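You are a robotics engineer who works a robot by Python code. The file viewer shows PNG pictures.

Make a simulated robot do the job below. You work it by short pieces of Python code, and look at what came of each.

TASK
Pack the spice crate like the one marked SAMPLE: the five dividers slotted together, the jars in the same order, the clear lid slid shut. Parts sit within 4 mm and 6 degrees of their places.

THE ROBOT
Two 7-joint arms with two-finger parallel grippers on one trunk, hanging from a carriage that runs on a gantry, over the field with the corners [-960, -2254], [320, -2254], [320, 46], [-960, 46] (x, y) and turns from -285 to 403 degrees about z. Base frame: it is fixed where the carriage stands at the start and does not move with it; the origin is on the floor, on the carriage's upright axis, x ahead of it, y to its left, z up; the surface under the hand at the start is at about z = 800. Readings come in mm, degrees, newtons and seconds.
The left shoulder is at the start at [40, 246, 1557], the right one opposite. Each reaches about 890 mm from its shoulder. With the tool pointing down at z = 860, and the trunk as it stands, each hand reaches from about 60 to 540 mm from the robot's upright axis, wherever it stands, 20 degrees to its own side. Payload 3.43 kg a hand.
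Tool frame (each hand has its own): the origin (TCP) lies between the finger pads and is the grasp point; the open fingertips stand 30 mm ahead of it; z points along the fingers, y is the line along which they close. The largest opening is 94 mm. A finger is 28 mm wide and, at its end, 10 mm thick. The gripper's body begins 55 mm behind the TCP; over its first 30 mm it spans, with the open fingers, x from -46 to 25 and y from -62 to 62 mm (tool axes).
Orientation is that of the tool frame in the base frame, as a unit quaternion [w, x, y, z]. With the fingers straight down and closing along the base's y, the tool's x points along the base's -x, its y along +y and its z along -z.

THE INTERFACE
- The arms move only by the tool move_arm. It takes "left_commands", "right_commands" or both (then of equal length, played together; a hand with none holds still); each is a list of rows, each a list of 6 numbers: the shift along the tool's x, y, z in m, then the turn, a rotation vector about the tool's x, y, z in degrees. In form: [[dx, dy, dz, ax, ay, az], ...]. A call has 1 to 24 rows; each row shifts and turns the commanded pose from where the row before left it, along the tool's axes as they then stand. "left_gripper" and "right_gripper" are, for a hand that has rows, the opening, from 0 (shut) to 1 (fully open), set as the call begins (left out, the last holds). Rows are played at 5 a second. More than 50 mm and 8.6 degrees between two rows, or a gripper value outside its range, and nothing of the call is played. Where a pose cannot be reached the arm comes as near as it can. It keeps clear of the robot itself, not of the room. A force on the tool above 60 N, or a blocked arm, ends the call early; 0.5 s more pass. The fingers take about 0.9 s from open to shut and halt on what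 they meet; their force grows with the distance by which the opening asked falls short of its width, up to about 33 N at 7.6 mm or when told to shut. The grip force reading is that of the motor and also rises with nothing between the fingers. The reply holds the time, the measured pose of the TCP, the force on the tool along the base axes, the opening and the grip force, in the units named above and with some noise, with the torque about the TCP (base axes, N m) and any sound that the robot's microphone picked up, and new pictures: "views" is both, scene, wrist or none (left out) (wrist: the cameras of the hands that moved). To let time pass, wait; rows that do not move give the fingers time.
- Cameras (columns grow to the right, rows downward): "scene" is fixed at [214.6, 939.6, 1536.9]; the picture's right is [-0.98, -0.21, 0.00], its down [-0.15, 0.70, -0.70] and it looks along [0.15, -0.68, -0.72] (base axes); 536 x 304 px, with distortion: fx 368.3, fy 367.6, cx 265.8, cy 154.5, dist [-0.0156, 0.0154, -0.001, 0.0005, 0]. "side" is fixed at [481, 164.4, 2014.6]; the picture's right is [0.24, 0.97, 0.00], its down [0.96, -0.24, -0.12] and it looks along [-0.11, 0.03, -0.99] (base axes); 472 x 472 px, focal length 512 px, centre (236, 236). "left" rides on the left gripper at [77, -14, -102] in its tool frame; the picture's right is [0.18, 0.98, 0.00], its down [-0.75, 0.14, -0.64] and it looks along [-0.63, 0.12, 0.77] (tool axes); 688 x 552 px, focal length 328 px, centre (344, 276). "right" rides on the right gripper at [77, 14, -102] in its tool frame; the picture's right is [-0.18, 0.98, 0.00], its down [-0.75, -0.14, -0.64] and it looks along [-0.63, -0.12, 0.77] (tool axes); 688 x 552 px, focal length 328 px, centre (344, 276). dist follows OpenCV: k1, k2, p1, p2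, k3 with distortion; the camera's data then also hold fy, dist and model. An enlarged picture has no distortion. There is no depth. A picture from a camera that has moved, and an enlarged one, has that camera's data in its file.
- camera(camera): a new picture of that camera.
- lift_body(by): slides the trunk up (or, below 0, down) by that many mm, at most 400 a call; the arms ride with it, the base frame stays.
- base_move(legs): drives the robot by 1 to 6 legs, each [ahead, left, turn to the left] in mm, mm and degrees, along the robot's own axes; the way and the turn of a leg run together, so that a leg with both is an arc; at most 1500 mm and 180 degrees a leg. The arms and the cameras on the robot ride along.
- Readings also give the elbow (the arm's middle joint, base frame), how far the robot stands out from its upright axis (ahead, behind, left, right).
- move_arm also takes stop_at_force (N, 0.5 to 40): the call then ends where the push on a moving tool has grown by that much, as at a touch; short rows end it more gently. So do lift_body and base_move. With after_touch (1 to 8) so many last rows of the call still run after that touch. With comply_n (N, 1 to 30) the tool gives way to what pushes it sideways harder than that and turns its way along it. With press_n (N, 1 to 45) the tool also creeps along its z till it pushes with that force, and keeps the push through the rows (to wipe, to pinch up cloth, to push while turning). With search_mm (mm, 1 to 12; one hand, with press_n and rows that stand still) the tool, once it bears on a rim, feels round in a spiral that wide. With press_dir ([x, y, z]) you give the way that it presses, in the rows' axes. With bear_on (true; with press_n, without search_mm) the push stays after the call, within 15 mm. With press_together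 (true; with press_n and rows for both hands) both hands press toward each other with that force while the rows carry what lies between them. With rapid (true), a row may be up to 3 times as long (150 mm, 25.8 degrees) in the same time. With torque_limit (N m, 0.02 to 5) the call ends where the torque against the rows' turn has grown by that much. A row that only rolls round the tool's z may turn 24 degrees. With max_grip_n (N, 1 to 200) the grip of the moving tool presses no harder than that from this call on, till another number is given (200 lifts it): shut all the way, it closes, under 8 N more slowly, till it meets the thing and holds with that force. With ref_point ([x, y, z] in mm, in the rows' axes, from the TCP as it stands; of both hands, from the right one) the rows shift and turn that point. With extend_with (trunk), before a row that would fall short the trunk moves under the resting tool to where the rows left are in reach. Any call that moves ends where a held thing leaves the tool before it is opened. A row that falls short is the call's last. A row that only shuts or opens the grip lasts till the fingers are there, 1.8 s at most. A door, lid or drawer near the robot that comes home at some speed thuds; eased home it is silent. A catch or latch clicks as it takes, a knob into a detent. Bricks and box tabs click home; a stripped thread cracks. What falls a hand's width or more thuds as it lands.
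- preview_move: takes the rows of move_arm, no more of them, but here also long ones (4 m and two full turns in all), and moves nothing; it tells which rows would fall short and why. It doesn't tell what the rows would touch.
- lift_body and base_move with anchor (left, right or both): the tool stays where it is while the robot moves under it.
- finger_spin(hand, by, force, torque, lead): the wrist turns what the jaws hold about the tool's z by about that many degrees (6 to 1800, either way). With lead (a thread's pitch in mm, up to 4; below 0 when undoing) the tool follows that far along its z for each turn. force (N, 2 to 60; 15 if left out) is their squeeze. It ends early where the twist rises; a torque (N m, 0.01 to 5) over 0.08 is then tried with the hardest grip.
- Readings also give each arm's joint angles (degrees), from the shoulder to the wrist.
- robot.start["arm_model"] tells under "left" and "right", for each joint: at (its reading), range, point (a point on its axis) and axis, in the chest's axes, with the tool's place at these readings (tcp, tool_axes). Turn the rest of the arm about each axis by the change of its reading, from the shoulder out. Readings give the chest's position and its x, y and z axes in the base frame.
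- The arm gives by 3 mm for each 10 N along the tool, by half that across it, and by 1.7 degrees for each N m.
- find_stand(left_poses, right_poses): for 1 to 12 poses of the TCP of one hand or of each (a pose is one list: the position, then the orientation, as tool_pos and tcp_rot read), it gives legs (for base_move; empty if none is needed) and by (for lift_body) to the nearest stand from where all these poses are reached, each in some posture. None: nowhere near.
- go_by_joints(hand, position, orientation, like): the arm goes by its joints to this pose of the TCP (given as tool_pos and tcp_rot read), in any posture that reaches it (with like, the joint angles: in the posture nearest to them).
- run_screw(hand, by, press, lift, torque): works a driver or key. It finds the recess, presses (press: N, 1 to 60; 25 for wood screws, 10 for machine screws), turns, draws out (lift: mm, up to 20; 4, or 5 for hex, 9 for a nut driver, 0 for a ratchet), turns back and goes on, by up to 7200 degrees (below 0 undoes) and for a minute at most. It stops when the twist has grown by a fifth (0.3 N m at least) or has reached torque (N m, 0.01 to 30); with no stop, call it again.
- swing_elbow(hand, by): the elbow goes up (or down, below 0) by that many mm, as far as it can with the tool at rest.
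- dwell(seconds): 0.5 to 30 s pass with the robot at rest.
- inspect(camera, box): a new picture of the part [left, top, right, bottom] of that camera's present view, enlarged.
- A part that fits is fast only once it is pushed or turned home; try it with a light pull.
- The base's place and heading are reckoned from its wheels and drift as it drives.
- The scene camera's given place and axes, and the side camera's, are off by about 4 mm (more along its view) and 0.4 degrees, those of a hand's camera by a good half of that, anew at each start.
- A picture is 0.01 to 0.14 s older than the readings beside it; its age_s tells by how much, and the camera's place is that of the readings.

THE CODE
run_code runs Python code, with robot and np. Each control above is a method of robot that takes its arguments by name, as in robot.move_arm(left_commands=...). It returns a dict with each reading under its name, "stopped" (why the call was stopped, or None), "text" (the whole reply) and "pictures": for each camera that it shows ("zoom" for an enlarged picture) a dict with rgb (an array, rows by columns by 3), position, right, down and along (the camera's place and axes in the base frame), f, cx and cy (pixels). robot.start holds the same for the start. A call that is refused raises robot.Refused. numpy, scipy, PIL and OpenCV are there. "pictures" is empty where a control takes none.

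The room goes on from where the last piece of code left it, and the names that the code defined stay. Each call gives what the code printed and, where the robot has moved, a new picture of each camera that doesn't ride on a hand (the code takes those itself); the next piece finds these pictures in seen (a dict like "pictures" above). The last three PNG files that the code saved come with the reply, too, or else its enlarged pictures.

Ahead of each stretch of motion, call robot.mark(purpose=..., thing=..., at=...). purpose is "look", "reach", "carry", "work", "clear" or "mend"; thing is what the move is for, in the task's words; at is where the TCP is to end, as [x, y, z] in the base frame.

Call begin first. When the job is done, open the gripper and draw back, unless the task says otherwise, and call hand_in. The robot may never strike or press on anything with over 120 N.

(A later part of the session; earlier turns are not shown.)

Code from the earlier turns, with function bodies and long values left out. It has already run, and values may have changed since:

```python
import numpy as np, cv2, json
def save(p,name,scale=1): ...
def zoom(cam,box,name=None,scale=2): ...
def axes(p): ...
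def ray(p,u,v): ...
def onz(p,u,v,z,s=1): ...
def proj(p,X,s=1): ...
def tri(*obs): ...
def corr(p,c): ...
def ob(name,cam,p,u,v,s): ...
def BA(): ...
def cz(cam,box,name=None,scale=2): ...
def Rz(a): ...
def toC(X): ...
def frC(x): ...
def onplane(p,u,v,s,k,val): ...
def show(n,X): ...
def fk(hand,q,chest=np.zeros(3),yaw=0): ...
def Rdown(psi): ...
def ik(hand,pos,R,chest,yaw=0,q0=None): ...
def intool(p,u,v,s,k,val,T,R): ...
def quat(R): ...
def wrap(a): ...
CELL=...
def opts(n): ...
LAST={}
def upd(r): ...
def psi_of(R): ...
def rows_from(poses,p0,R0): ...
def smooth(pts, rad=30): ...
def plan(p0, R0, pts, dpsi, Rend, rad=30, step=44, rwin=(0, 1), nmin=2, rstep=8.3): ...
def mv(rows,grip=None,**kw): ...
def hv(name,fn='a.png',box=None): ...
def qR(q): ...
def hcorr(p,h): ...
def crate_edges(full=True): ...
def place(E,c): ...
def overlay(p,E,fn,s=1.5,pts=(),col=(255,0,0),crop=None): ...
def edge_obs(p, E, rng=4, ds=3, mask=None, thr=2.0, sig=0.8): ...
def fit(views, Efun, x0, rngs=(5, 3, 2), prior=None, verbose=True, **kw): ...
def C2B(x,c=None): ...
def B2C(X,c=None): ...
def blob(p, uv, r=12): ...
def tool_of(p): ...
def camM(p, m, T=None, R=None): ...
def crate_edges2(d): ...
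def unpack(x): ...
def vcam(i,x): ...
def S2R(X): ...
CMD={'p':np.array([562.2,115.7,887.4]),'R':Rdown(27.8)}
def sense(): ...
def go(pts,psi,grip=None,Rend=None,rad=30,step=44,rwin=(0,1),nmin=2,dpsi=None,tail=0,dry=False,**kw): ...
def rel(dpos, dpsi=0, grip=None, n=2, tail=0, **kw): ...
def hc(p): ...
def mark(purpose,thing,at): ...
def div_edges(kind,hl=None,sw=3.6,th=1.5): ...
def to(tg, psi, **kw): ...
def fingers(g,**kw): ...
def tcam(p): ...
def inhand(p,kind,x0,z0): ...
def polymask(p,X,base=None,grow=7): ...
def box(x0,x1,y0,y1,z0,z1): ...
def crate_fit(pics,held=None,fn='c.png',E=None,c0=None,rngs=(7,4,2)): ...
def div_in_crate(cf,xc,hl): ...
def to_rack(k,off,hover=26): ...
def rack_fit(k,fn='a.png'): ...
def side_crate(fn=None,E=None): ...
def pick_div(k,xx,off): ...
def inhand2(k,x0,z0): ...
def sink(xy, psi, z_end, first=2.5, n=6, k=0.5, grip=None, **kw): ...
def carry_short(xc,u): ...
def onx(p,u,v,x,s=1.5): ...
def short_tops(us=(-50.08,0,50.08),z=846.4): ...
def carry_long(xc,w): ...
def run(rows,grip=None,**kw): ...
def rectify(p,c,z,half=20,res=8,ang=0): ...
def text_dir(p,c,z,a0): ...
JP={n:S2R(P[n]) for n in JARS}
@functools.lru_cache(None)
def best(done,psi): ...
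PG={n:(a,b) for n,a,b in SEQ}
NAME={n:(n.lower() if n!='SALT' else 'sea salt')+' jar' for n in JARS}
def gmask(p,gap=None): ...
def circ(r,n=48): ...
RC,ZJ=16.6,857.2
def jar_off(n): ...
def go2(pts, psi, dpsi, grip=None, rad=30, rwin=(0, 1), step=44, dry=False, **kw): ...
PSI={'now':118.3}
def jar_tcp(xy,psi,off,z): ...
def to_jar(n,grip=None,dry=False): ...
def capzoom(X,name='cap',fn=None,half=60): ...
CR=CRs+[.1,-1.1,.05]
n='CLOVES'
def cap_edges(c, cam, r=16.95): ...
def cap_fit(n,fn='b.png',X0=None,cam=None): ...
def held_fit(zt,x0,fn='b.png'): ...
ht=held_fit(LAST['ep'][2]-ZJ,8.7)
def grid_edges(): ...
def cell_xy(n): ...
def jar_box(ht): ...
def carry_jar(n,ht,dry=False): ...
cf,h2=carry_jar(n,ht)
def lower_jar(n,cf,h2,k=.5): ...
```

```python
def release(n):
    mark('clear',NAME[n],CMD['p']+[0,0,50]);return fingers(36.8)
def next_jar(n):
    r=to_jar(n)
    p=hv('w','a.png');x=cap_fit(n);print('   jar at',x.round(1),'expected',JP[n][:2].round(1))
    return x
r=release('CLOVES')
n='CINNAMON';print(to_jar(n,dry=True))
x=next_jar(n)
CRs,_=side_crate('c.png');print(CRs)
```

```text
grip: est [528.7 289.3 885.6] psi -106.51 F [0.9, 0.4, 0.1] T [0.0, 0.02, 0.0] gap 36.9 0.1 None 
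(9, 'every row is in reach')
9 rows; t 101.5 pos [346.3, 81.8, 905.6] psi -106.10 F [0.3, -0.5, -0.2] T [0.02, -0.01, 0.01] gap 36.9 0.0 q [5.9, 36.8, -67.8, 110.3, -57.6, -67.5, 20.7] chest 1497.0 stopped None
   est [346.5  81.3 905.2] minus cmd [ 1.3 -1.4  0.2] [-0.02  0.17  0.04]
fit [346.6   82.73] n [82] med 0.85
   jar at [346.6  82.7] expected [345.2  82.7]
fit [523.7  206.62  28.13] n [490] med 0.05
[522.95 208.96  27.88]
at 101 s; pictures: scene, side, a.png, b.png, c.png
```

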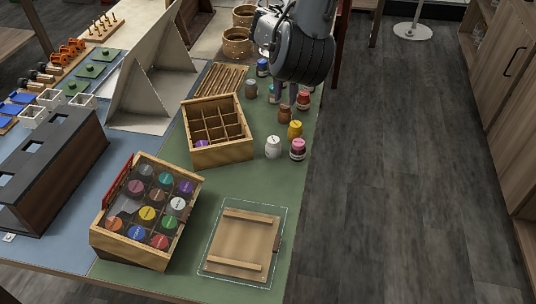

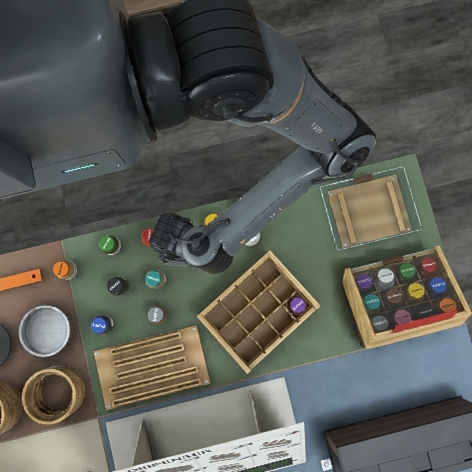

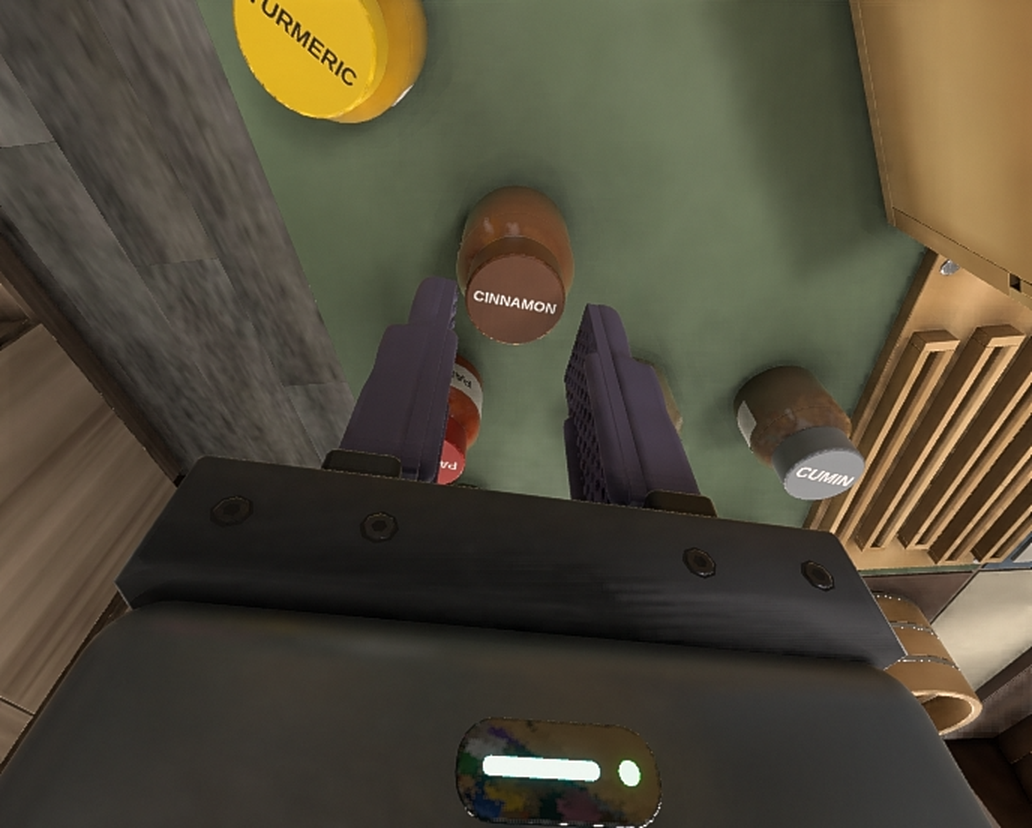

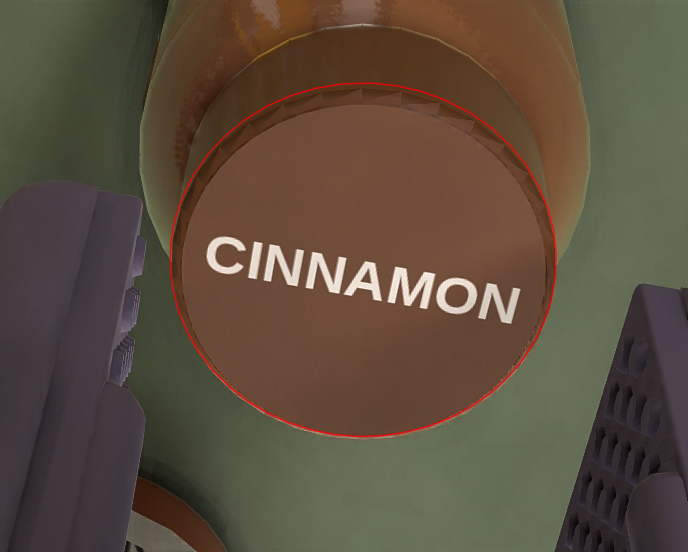

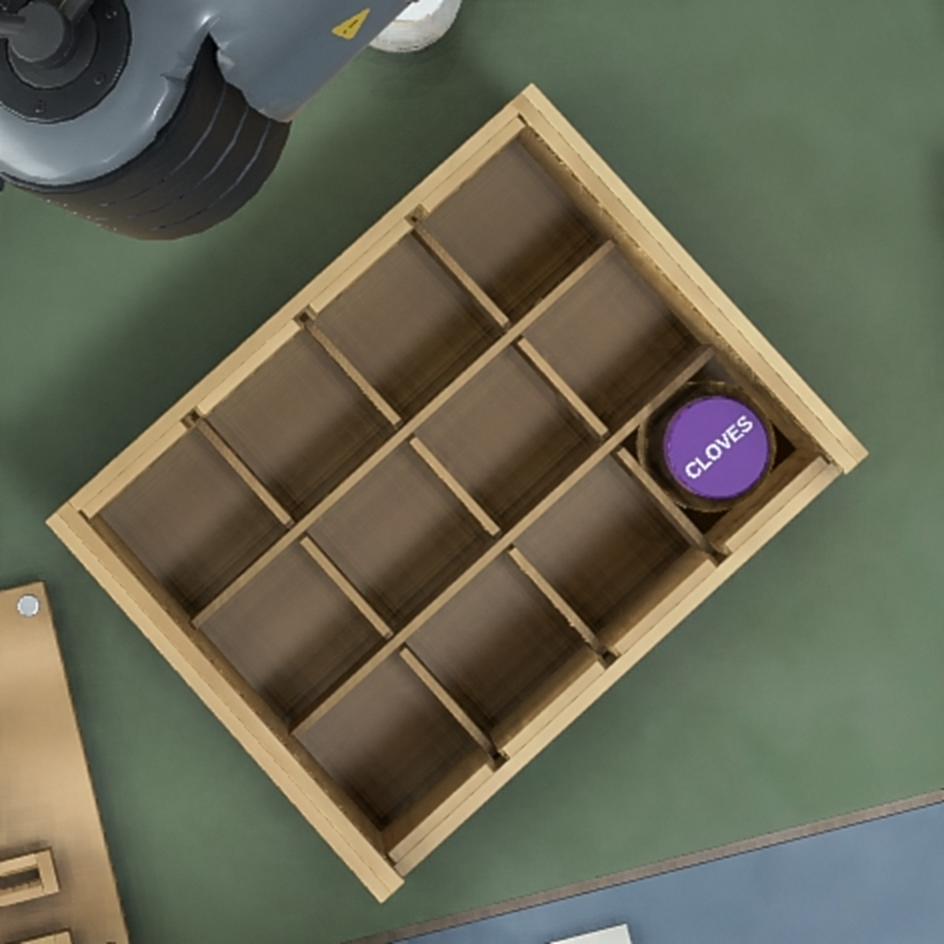

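```python
def pick_jar(n,x):
    pg=PG[n][0];g=jar_tcp(x,pg,jar_off(n),ZJ+21.5)
    r=sink(g,pg,g[2],first=7,n=2,grip=46,stop_at_force=6)
    assert r['stopped'] is None
    r=fingers(0,max_grip_n=22)
    assert 31.5<r['left_finger_gap']<35
    ht=held_fit(LAST['ep'][2]-ZJ,((np.r_[x,ZJ]-LAST['ep'])@LAST['eR'])[0])
    assert abs(ht[0]-jar_off(n))<3.2 and abs(ht[1])<1
    return ht
def set_crate(CRs):
    global CR
    assert np.abs(CRs-CR).max()<8
    CR=CRs+[-.3,-1.2,.1]
set_crate(CRs)
ht=pick_jar(n,x)
print(carry_jar(n,ht,dry=True))
cf,h2=carry_jar(n,ht)
```

```text
correction [0.7 0.9] -0.02
3 rows; t 102.9 pos [347.5, 81.7, 880.4] psi -106.10 F [-0.1, -0.3, 1.1] T [0.0, -0.02, 0.01] gap 46.0 0.1 q [8.5, 37.2, -73.4, 105.9, -47.0, -64.5, 14.0] chest 1497.0 stopped None
   est [348.2  82.4 880.8] minus cmd [ 2.2 -1.   2.2] [-0.06  0.23  0.06]
grip: est [348.2  82.3 880.8] psi -106.25 F [0.0, -0.6, 0.4] T [-0.01, -0.01, 0.0] gap 32.9 18.3 None 
fit [347.96  81.35] n [43] med 0.3
   cap in tool [-0.95  0.07 23.58]
(18, 'every row is in reach')
18 rows; t 108.3 pos [510.9, 228.2, 966.0] psi 27.88 F [0.0, 0.1, -0.6] T [0.01, 0.0, 0.02] gap 32.9 18.6 q [39.3, 55.2, -79.0, 108.2, -65.2, -35.2, 159.9] chest 1499.1 stopped None
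   est [511.  228.8 965.9] minus cmd [ 0.6 -0.7  2.1] [-0.06 -0.13 -0.09]
fit [512.2  229.55] n [46] med 0.54
   cap in tool [-1.31  0.15 23.58]
fit [523.33 207.94  27.99   0.36] n [443] med 0.11
   jar in crate [  0.4  24.2 912.3] cell [ 0.35 25.03] psi-crate -0.1
at 108 s; pictures: scene, side, a.png, b.png, c.png
```

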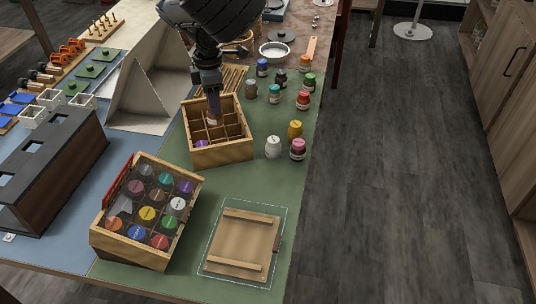

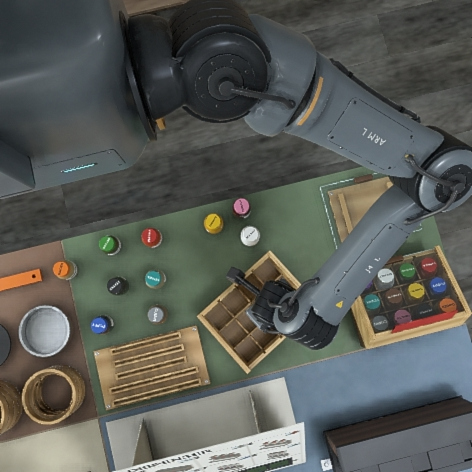

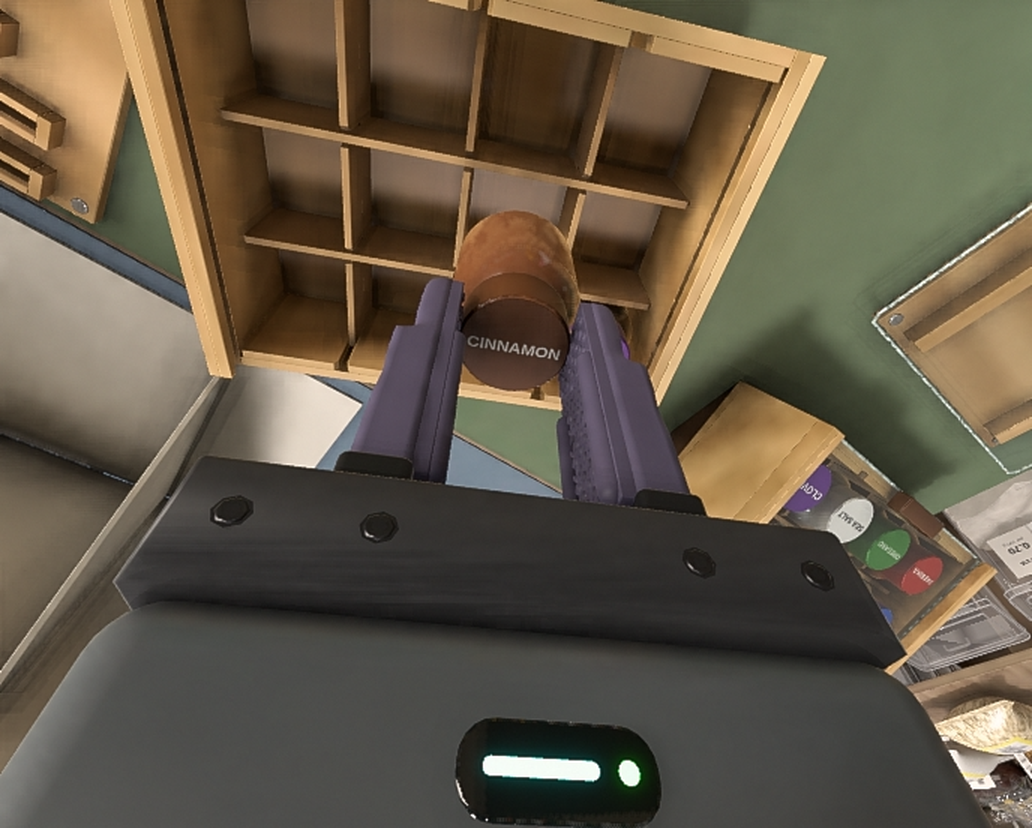

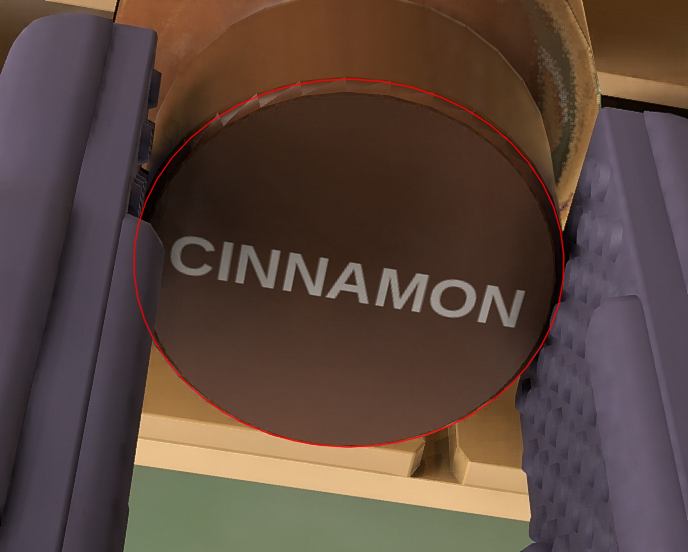

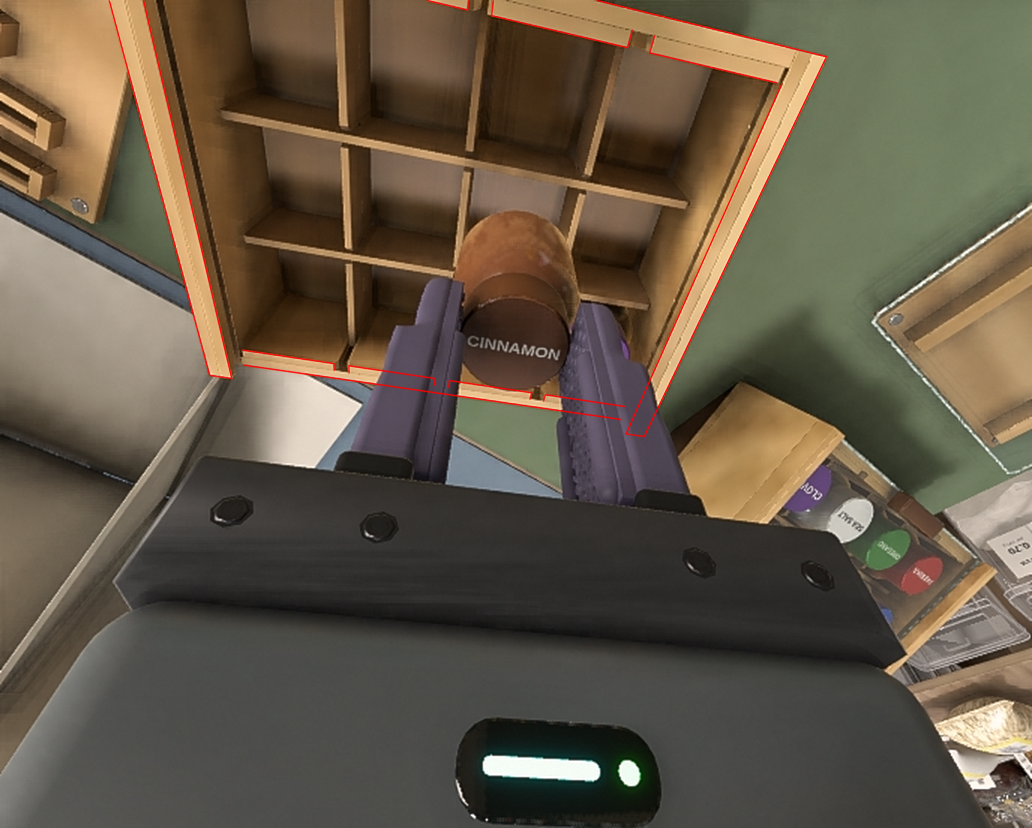

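```python
def lower_jar(n,cf,h2,k=.5):
    c=cell_xy(n)
    if jar_off(n): c=c-.45*np.sign(c)
    pp=PG[n][1]+cf[2]-28.3
    g=C2B(np.r_[c,0],cf)-Rdown(pp)@[h2[0],h2[1],0];zt=h2[2]+57.2
    r=sink(g,pp,806.3+zt-3.5,first=3,n=6,k=k,stop_at_force=5)
    p=hv('w','a.png');h3=held_fit(h2[2],h2[0],fn=None);cf2=crate_fit([p],jar_box(h3),fn=None,c0=cf[:3])
    b=B2C(LAST['ep']+LAST['eR']@(h3+[0,0,57.2]),cf2)-[0,0,cf2[3]]
    print('   jar bottom in crate',b.round(1),'cell',cell_xy(n))
    assert b[2]<809 and np.abs(b[:2]-cell_xy(n)).max()<3.5
    return r,cf2
def pick_jar(n,x):
    pg=PG[n][0];g=jar_tcp(x,pg,jar_off(n),ZJ+(20.3 if jar_off(n) else 18.5))
    r=sink(g,pg,g[2],first=7,n=2,grip=46,stop_at_force=6)
    assert r['stopped'] is None
    r=fingers(0,max_grip_n=22)
    assert 31.5<r['left_finger_gap']<35
    ht=held_fit(LAST['ep'][2]-ZJ,((np.r_[x,ZJ]-LAST['ep'])@LAST['eR'])[0])
    assert abs(ht[0]-jar_off(n))<3.2 and abs(ht[1])<1
    return ht
r,cf2=lower_jar(n,cf,h2)
r=release(n)
def cycle_preview(n,pg,pp):
    # long rows for a whole cycle from the present pose: to the jar, down, up, to the cell, down
    j=JP[n];c=C2B(np.r_[cell_xy(n),0]);p0=CMD['p'];ps=[(np.r_[p0[:2],938],PSI['now'])]
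    for f in(.33,.67,1): ps.append((np.r_[p0[:2]+f*(j[:2]-p0[:2]),938],PSI['now']+f*(pg-PSI['now'])))
    ps+=[(np.r_[j[:2],876],pg),(np.r_[j[:2],972],pg)]
    for f in(.33,.67,1): ps.append((np.r_[j[:2]+f*(c[:2]-j[:2]),972],pg+f*(pp-pg)))
    ps.append((np.r_[c[:2],882],pp))
    return robot.preview_move(left_commands=rows_from([(p,Rdown(a)) for p,a in ps],CMD['p'],CMD['R']))['text']
for m in('SALT','PAPRIKA'): print(m,cycle_preview(m,*PG[m]))
```

```text
correction [0.  0.3] 0.07
7 rows; t 112.5 pos [511.2, 229.9, 885.6] psi 28.02 F [-0.2, 0.6, 0.6] T [0.05, 0.03, 0.01] gap 32.9 18.3 q [33.7, 49.7, -81.4, 94.4, -52.0, -35.3, 147.1] chest 1499.0 stopped stopped in row 7 (left hand): the force on the tool changed by as much as was asked; the commanded pose now lies on the row's line, as far along as the tool got
   >> stopped in row 7 (left hand): the force on the tool changed by as much as was asked; the commanded pose now lies on the row's line, as far along as the tool got
   est [510.4 230.5 885.9] minus cmd [-0.1  0.8  0.7] [-0.08 -0.04 -0.06]
fit [511.6 231.3] n [45] med 0.39
   cap in tool [-1.42  0.18 23.58]
fit [523.38 209.02  28.03  -0.02] n [298] med 0.14
   jar bottom in crate [  0.1  25.1 805.1] cell [ 0.35 25.03]
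grip: est [510.9 230.9 885.7] psi 27.96 F [0.5, 0.2, 0.5] T [-0.04, 0.03, -0.01] gap 36.8 0.1 None 
SALT every row is in reach
PAPRIKA every row is in reach
at 113 s; pictures: scene, side, a.png
```

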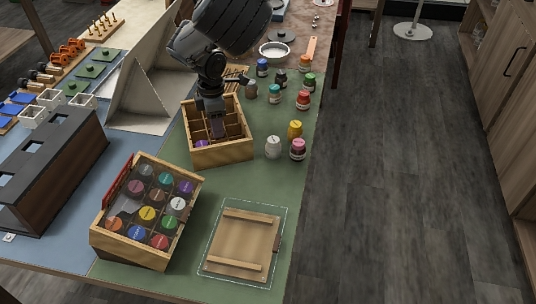

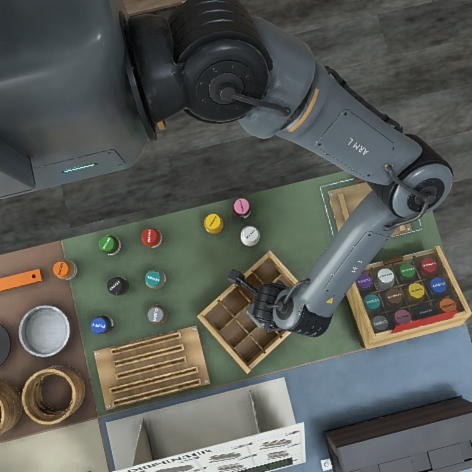

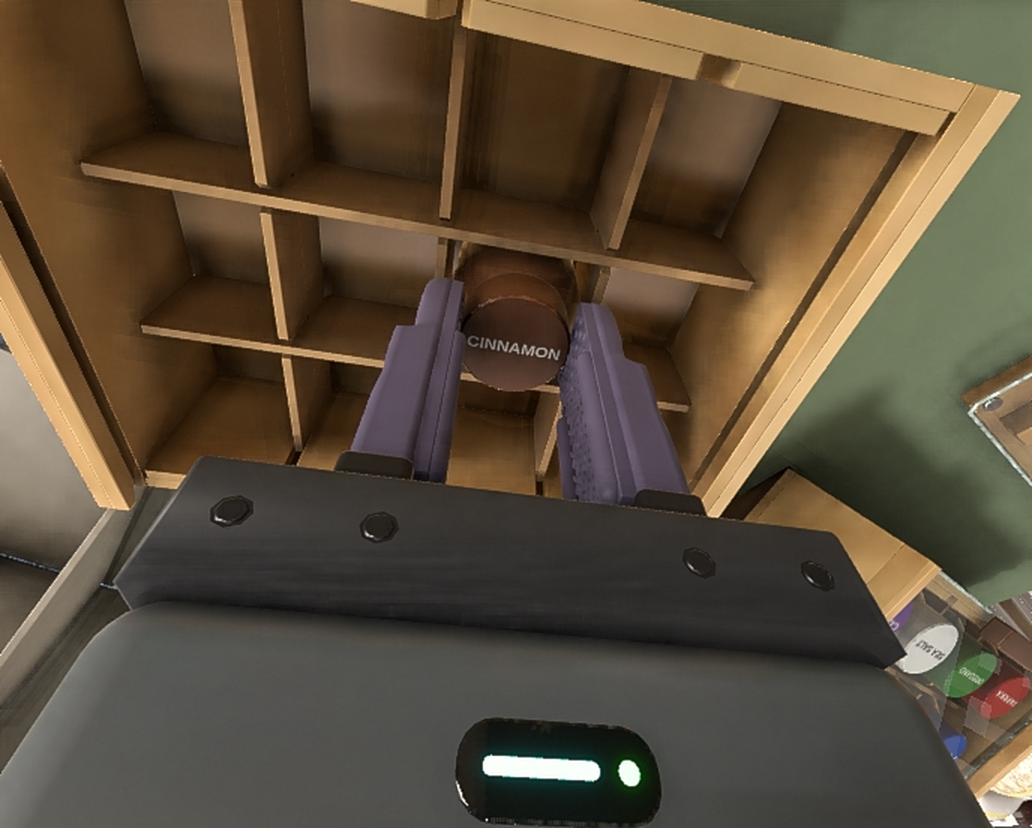

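```python
n='SALT';x=next_jar(n)
CRs,_=side_crate('c.png');print(CRs)
```

```text
6 rows; t 114.9 pos [350.8, 235.1, 903.6] psi 31.43 F [0.0, 0.1, 0.8] T [0.02, -0.02, -0.02] gap 36.8 0.1 q [19.5, 62.9, -87.3, 115.2, -33.5, -47.7, 145.9] chest 1498.9 stopped None
   est [350.9 235.5 903.3] minus cmd [ 0.7  0.4 -1.7] [ 0.08 -0.01 -0.06]
fit [350.86 233.69] n [77] med 0.42
   jar at [350.9 233.7] expected [350.3 235.1]
fit [523.7  206.63  28.13] n [491] med 0.05
[522.96 208.97  27.88]
at 115 s; pictures: scene, side, a.png, b.png, c.png
```

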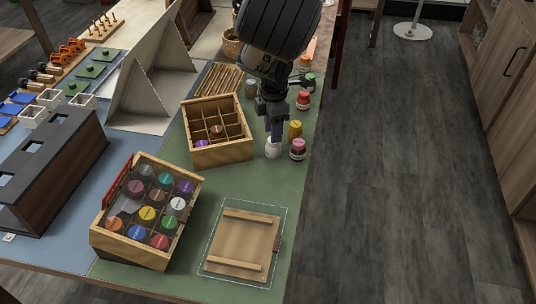

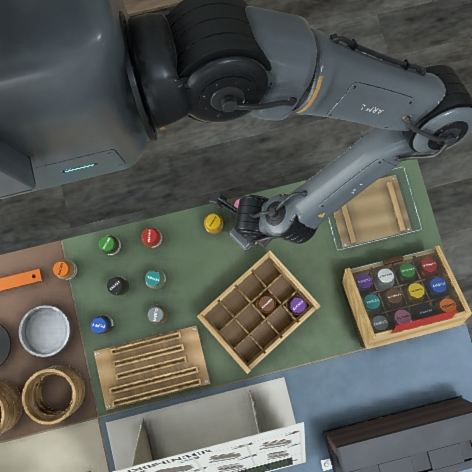

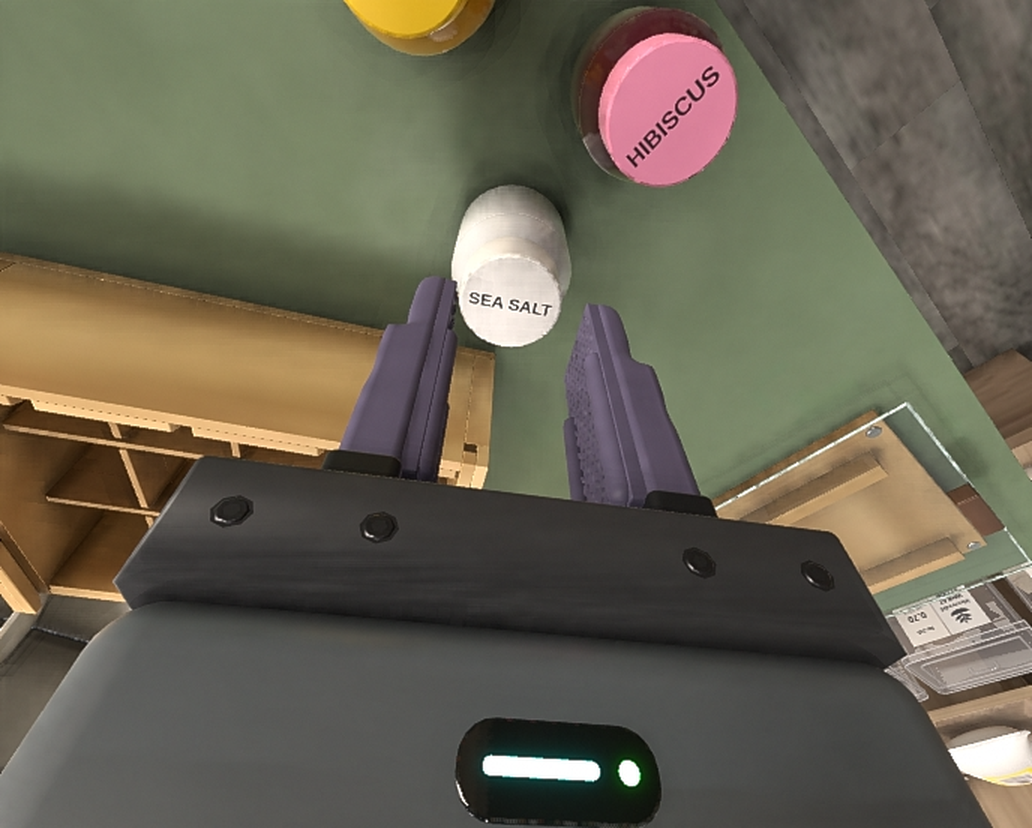

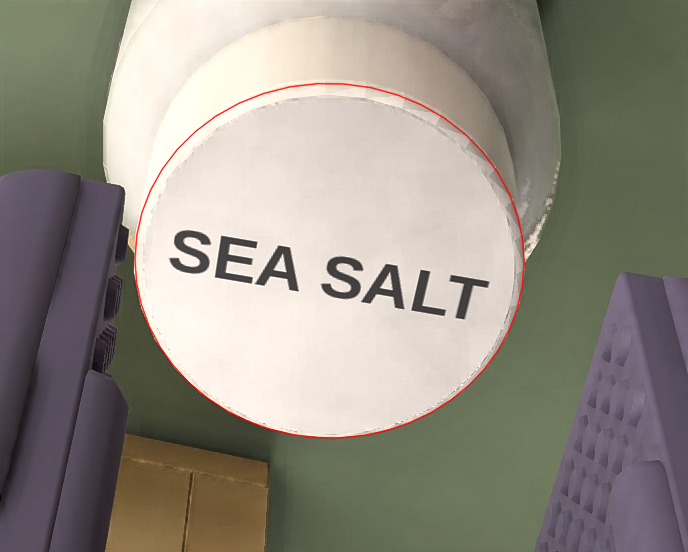

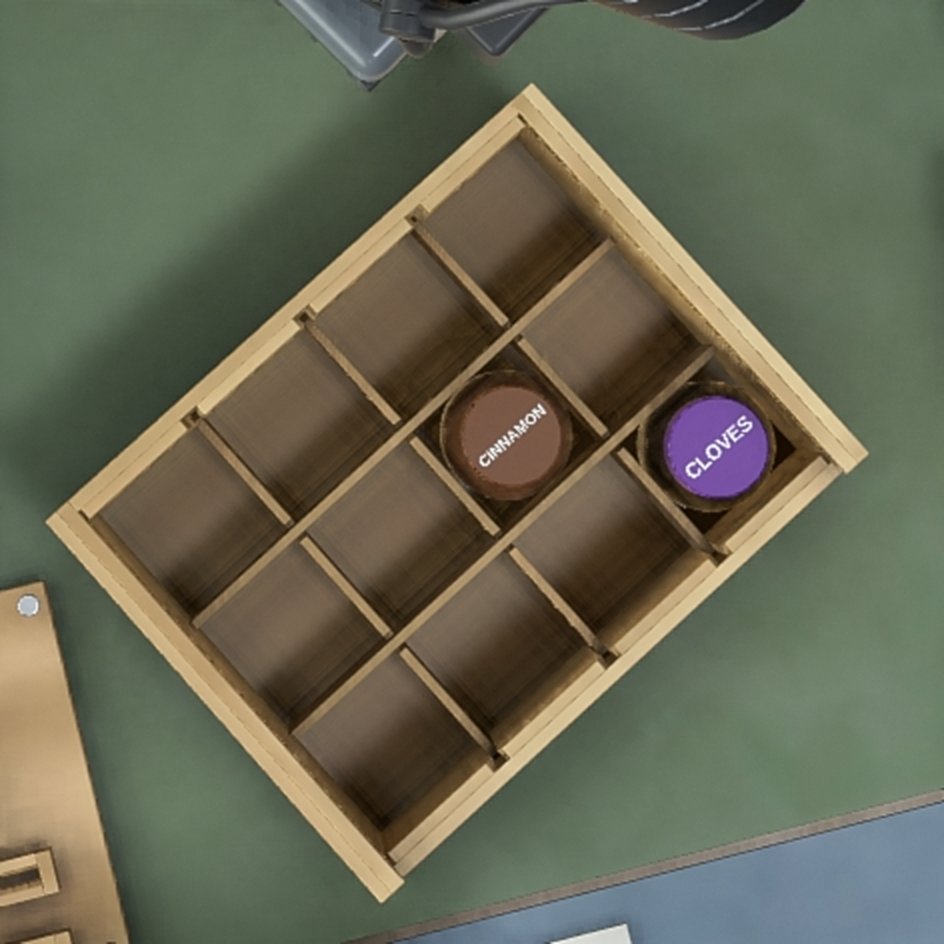

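```python
def do_jar(n,x,CRs):
    set_crate(CRs)
    ht=pick_jar(n,x)
    cf,h2=carry_jar(n,ht)
    globals().update(ht=ht,cf=cf,h2=h2)
    assert np.abs(h2-ht).max()<1.2 and np.abs(cf[:3]-CR).max()<3 and abs(cf[3])<2.5
    r,cf2=lower_jar(n,cf,h2)
    release(n)
def set_crate(CRs):
    global CR
    assert np.abs(CRs-CR).max()<8
    CR=CRs+[0,-.9,.1]
do_jar(n,x,CRs)
```

```text
correction [ 0.2 -1.6] 0.03
3 rows; t 116.5 pos [351.0, 233.3, 874.7] psi 31.43 F [0.7, 0.5, -0.3] T [0.02, 0.01, -0.01] gap 45.8 0.0 q [18.2, 59.7, -88.0, 109.9, -29.6, -46.5, 142.5] chest 1498.8 stopped None
   est [351.1 232.4 875.1] minus cmd [ 0.5 -1.1 -1.4] [ 0.04 -0.12 -0.1 ]
grip: est [351.  232.5 875.1] psi 31.33 F [-0.4, -0.3, 0.8] T [0.01, -0.01, 0.0] gap 33.0 19.4 None 
fit [351.44 232.68] n [43] med 0.21
   cap in tool [-0.48 -0.06 17.85]
8 rows; t 119.9 pos [556.4, 252.7, 956.6] psi 28.13 F [-0.5, -0.9, 0.1] T [0.0, -0.01, 0.02] gap 33.0 19.2 q [40.2, 53.4, -75.1, 99.0, -66.0, -30.9, 152.8] chest 1497.3 stopped None
   est [556.  253.  957.3] minus cmd [ 0.9 -0.5 -0.7] [0.08 0.13 0.12]
fit [556.28 253.19] n [44] med 0.23
   cap in tool [-0.4  -0.02 17.85]
fit [522.46 208.25  27.95  -0.66] n [322] med 0.1
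   jar in crate [ 50.9  23.9 909.5] cell [50.1  25.03] psi-crate 0.2
   correction [-0.9  0.5] -0.1
7 rows; t 123.8 pos [554.4, 253.5, 881.8] psi 28.13 F [-0.2, -0.5, 0.6] T [-0.05, 0.01, -0.03] gap 33.0 18.5 q [36.0, 47.6, -78.6, 85.6, -53.8, -30.4, 142.1] chest 1498.0 stopped stopped in row 7 (left hand): the force on the tool changed by as much as was asked; the commanded pose now lies on the row's line, as far along as the tool got
   >> stopped in row 7 (left hand): the force on the tool changed by as much as was asked; the commanded pose now lies on the row's line, as far along as the tool got
   est [554.6 254.1 881.4] minus cmd [0.4 0.2 0.7] [-0.    0.17  0.2 ]
fit [554.92 254.26] n [45] med 0.22
   cap in tool [-0.39 -0.03 17.85]
fit [522.76 208.73  27.91  -0.06] n [262] med 0.17
   jar bottom in crate [ 49.6  25.3 806.4] cell [50.1  25.03]
grip: est [554.6 254.2 881.3] psi 28.10 F [-0.4, 0.0, -0.1] T [0.0, -0.01, -0.03] gap 36.8 0.1 None
at 125 s; pictures: scene, side, b.png, c.png, a.png
```

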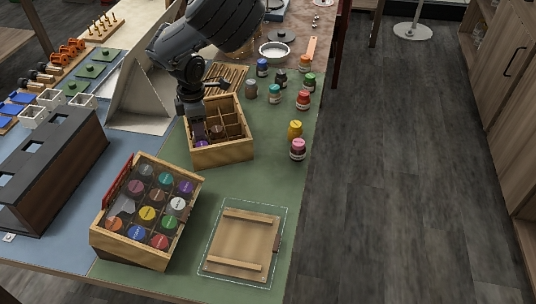

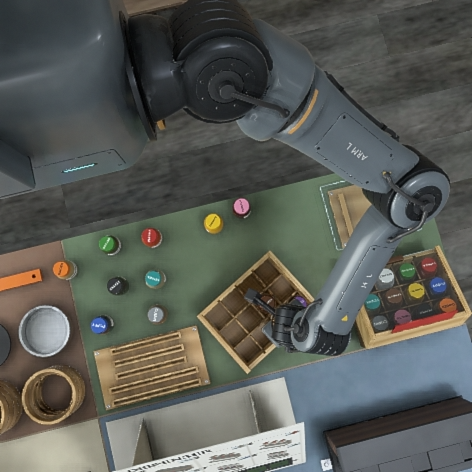

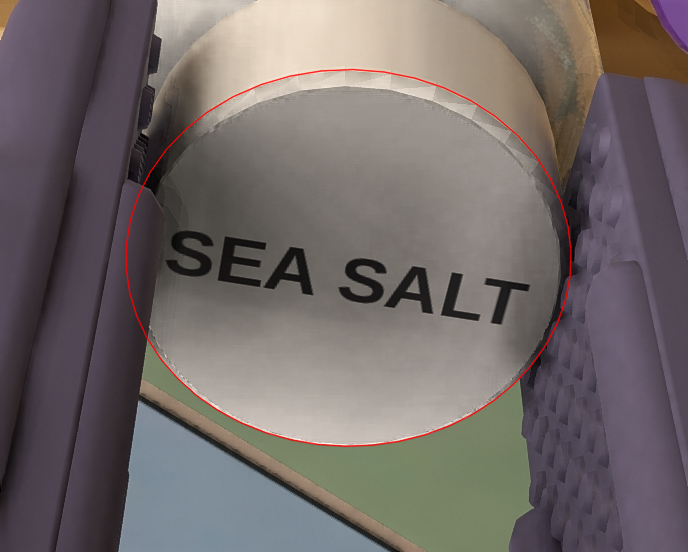

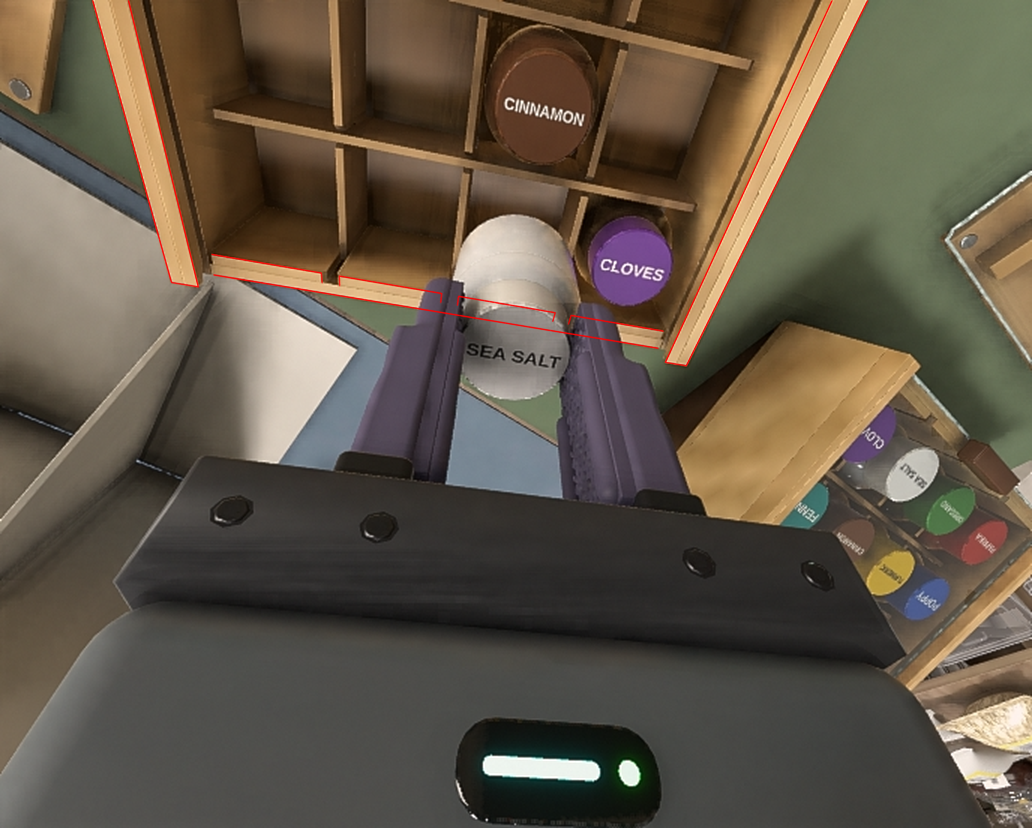

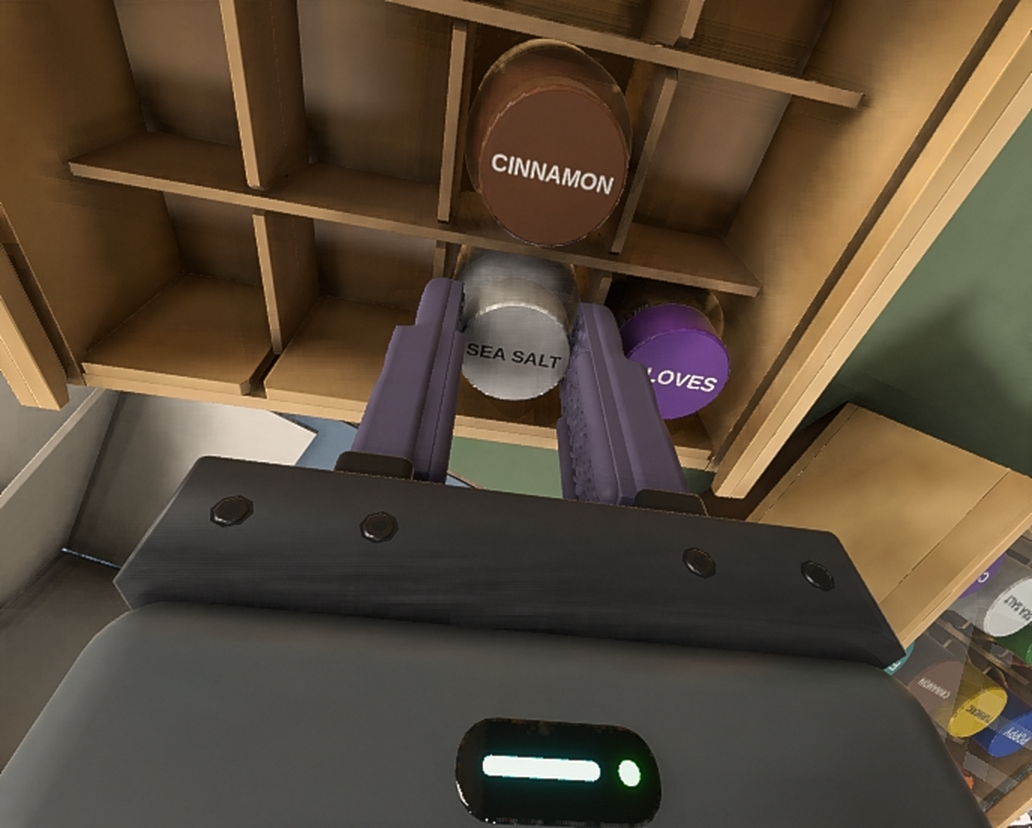

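```python
def start_jar(n):
    t=cycle_preview(n,*PG[n]);print(t);assert 'every row' in t
    x=next_jar(n);CRs,_=side_crate('c.png');print(CRs);return x,CRs
n='PAPRIKA';x,CRs=start_jar(n);print(jar_off(n))
```

```text
every row is in reach
11 rows; t 127.6 pos [287.4, 4.8, 904.3] psi 28.60 F [-0.6, 0.3, 0.0] T [0.01, 0.01, -0.01] gap 36.8 0.1 q [4.9, 27.2, -77.5, 106.9, -50.7, -76.1, 157.2] chest 1498.3 stopped None
   est [287.8   5.4 904.7] minus cmd [-2.2 -0.4 -0.3] [-0.19  0.17  0.16]
fit [299.63   9.11] n [68] med 0.51
   jar at [299.6   9.1] expected [298.4  10.3]
fit [523.71 206.63  28.13] n [491] med 0.04
[522.96 208.97  27.88]
-9.5
at 128 s; pictures: scene, side, a.png, b.png, c.png
```

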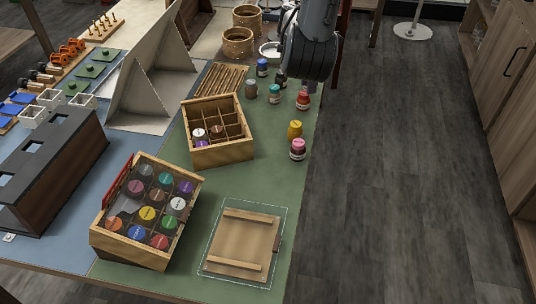

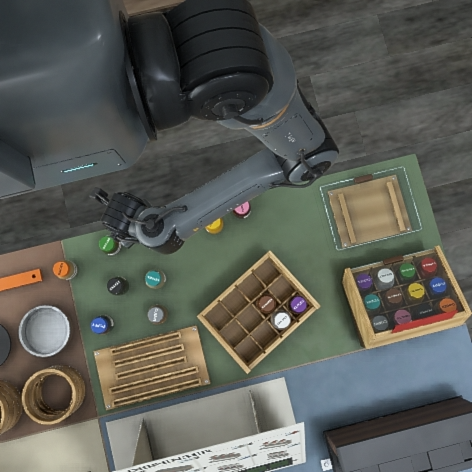

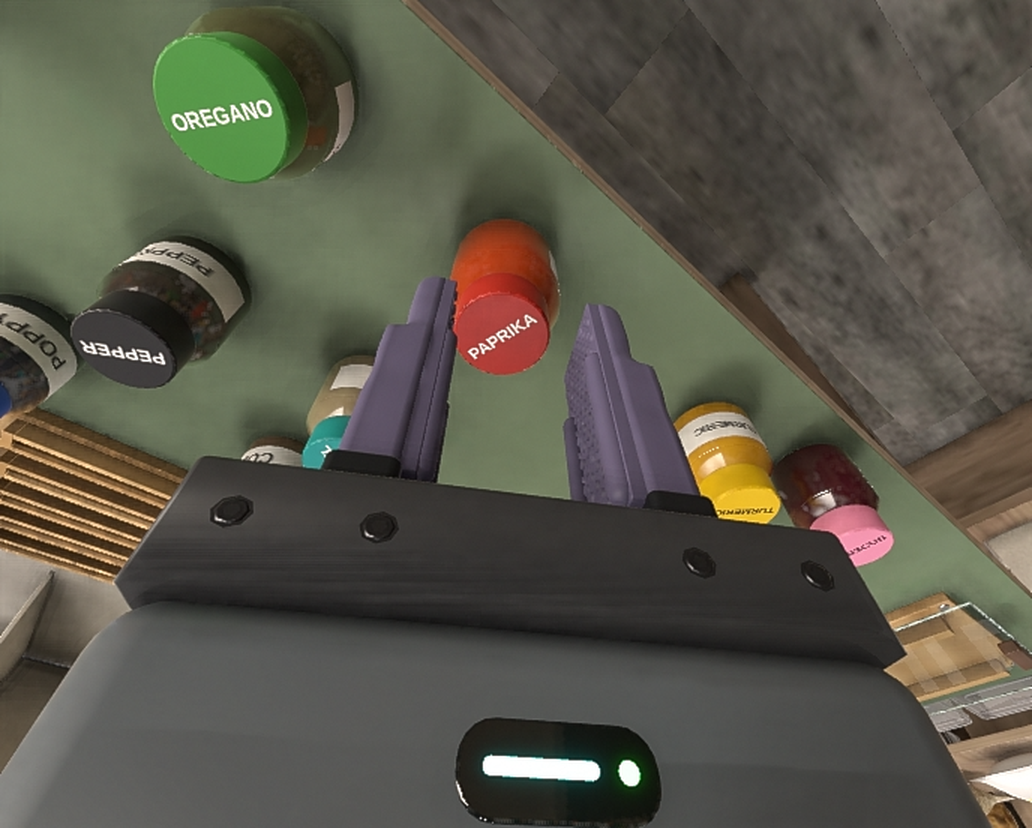

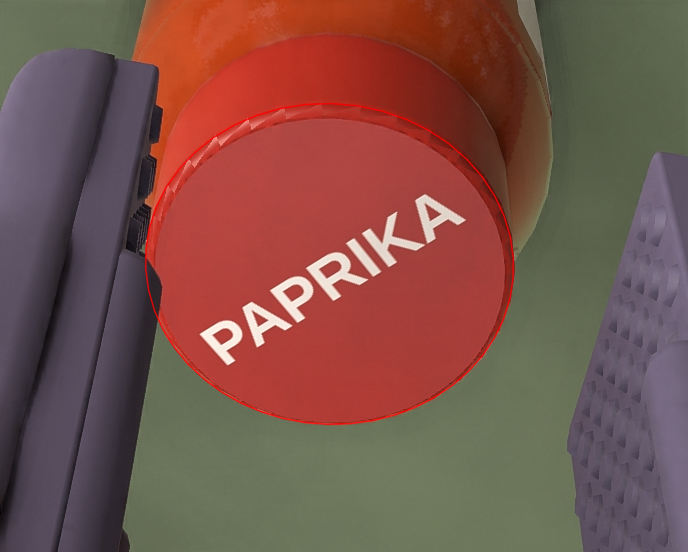

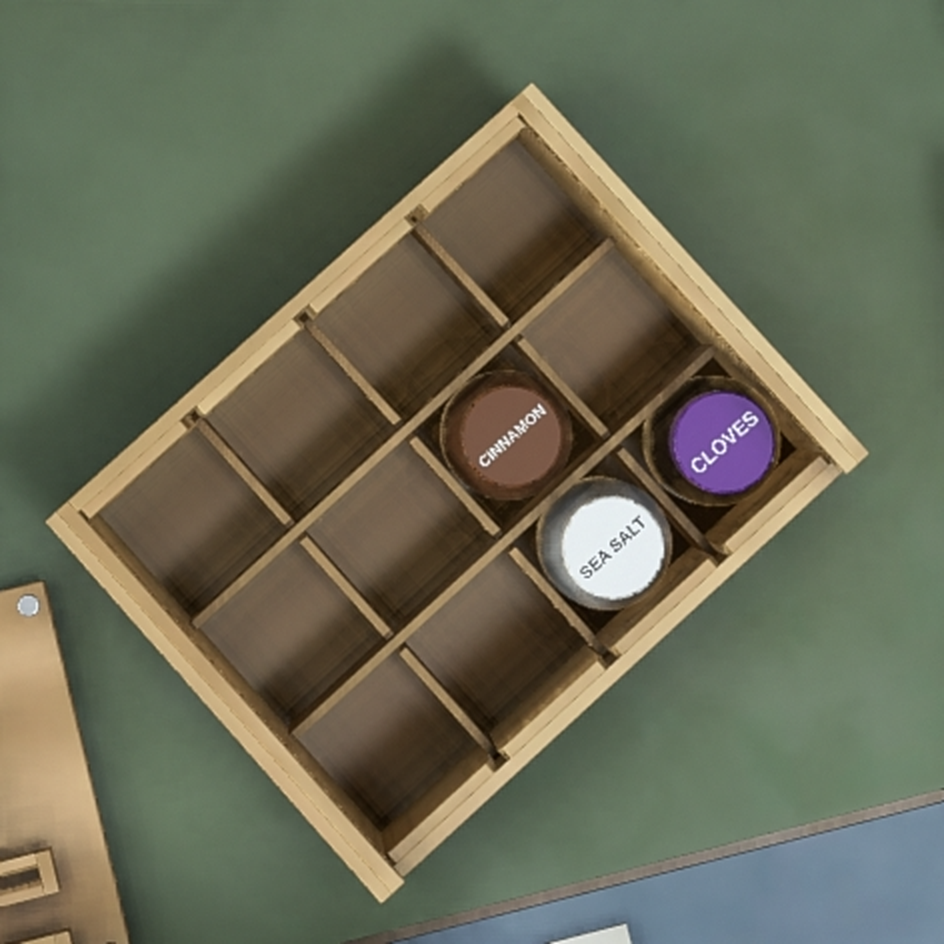

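```python
def go2(pts,psi,dpsi,grip=None,rad=30,rwin=(0,1),step=44,dry=False,pre=(),**kw):
    d=dpsi+wrap(psi-psi_of(CMD['R'])-dpsi)
    p0=CMD['p'].copy();ps=[]
    for h in pre: p0=p0+[0,0,h];ps.append((p0,CMD['R']))
    rows=rows_from(ps,CMD['p'],CMD['R'])+plan(p0,CMD['R'],pts,d,Rdown(psi),rad,step,rwin,2,8.4)
    if dry: return len(rows),robot.preview_move(left_commands=rows[:24])['text']
    if len(rows)>24:
        k=len(rows)-22;run(rows[:k],grip,**kw);rows=rows[k:]
    return run(rows,grip,**kw)
def to_jar(n,grip=None,dry=False):
    pg=PG[n][0];g=jar_tcp(JP[n]+[.8,-1.1,0],pg,jar_off(n),ZJ+21.5);mark('reach',NAME[n],g)
    p0=CMD['p']+[0,0,15];L=np.linalg.norm(g[:2]-p0[:2])+(940-p0[2])+35
    r=go2([np.r_[p0[:2],940],np.r_[g[:2],940],np.r_[g[:2],905]],pg,pg-PSI['now'],grip,rad=[24,24],rwin=((916-p0[2])/L,1-10/L),dry=dry,pre=(6,9))
    if not dry: PSI['now']=pg
    return r
def pick_jar(n,x):
    pg=PG[n][0];off=jar_off(n);g=jar_tcp(x,pg,off,ZJ+(20.3 if off else 18.5))
    r=sink(g,pg,g[2],first=7,n=2,grip=46,stop_at_force=6)
    assert r['stopped'] is None
    if off:
        x=cap_fit(n,None,np.r_[x,ZJ]);t=(np.r_[x,ZJ]-LAST['ep'])@LAST['eR'];print('   before closing',t.round(1))
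        if not 7.7<abs(t[0])<11: r=rel(LAST['eR']@[t[0]-off,0,0],n=1)
    r=fingers(0,max_grip_n=22)
    assert 31.5<r['left_finger_gap']<35
    ht=held_fit(LAST['ep'][2]-ZJ,((np.r_[x,ZJ]-LAST['ep'])@LAST['eR'])[0])
    assert abs(ht[0]-off)<(2.3 if off else 4) and abs(ht[1])<1
    return ht
set_crate(CRs)
ht=pick_jar(n,x)
cf,h2=carry_jar(n,ht)
```

```text
correction [ 2.6 -1. ] -0.09
3 rows; t 129.2 pos [290.8, 5.1, 877.6] psi 28.60 F [-0.6, 0.7, 0.4] T [0.0, 0.02, -0.03] gap 45.6 0.1 q [7.8, 27.0, -82.7, 102.4, -40.0, -72.3, 150.7] chest 1498.2 stopped None
   est [291.2   4.3 877.8] minus cmd [-1.1 -0.4  0.2] [-0.22  0.19  0.22]
fit [298.85   9.67] n [82] med 0.59
   before closing [-9.4  1.1 20.6]
grip: est [291.3   5.1 878.3] psi 28.20 F [-0.4, -0.2, 0.3] T [-0.02, -0.01, 0.02] gap 33.1 19.1 None 
fit [299.76   9.49] n [51] med 0.41
   cap in tool [-9.63 -0.11 21.07]
11 rows; t 133.0 pos [591.1, 167.4, 962.1] psi -17.02 F [0.9, 0.7, 0.1] T [0.03, 0.02, -0.03] gap 33.1 18.7 q [0.1, -5.7, 10.8, 93.6, -65.4, -96.3, 37.3] chest 1498.5 stopped None
   est [591.1 167.1 962.2] minus cmd [-2.1 -1.1  0.9] [-0.01 -0.05 -0.02]
fit [600.57 164.24] n [51] med 0.34
   cap in tool [-9.83  0.03 21.07]
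fit [522.26 207.83  28.06  -0.02] n [263] med 0.15
   jar in crate [ 48.6 -75.3 911.1] cell [ 50.1 -75.1] psi-crate -45.1
at 133 s; pictures: scene, side, a.png, b.png, c.png
```

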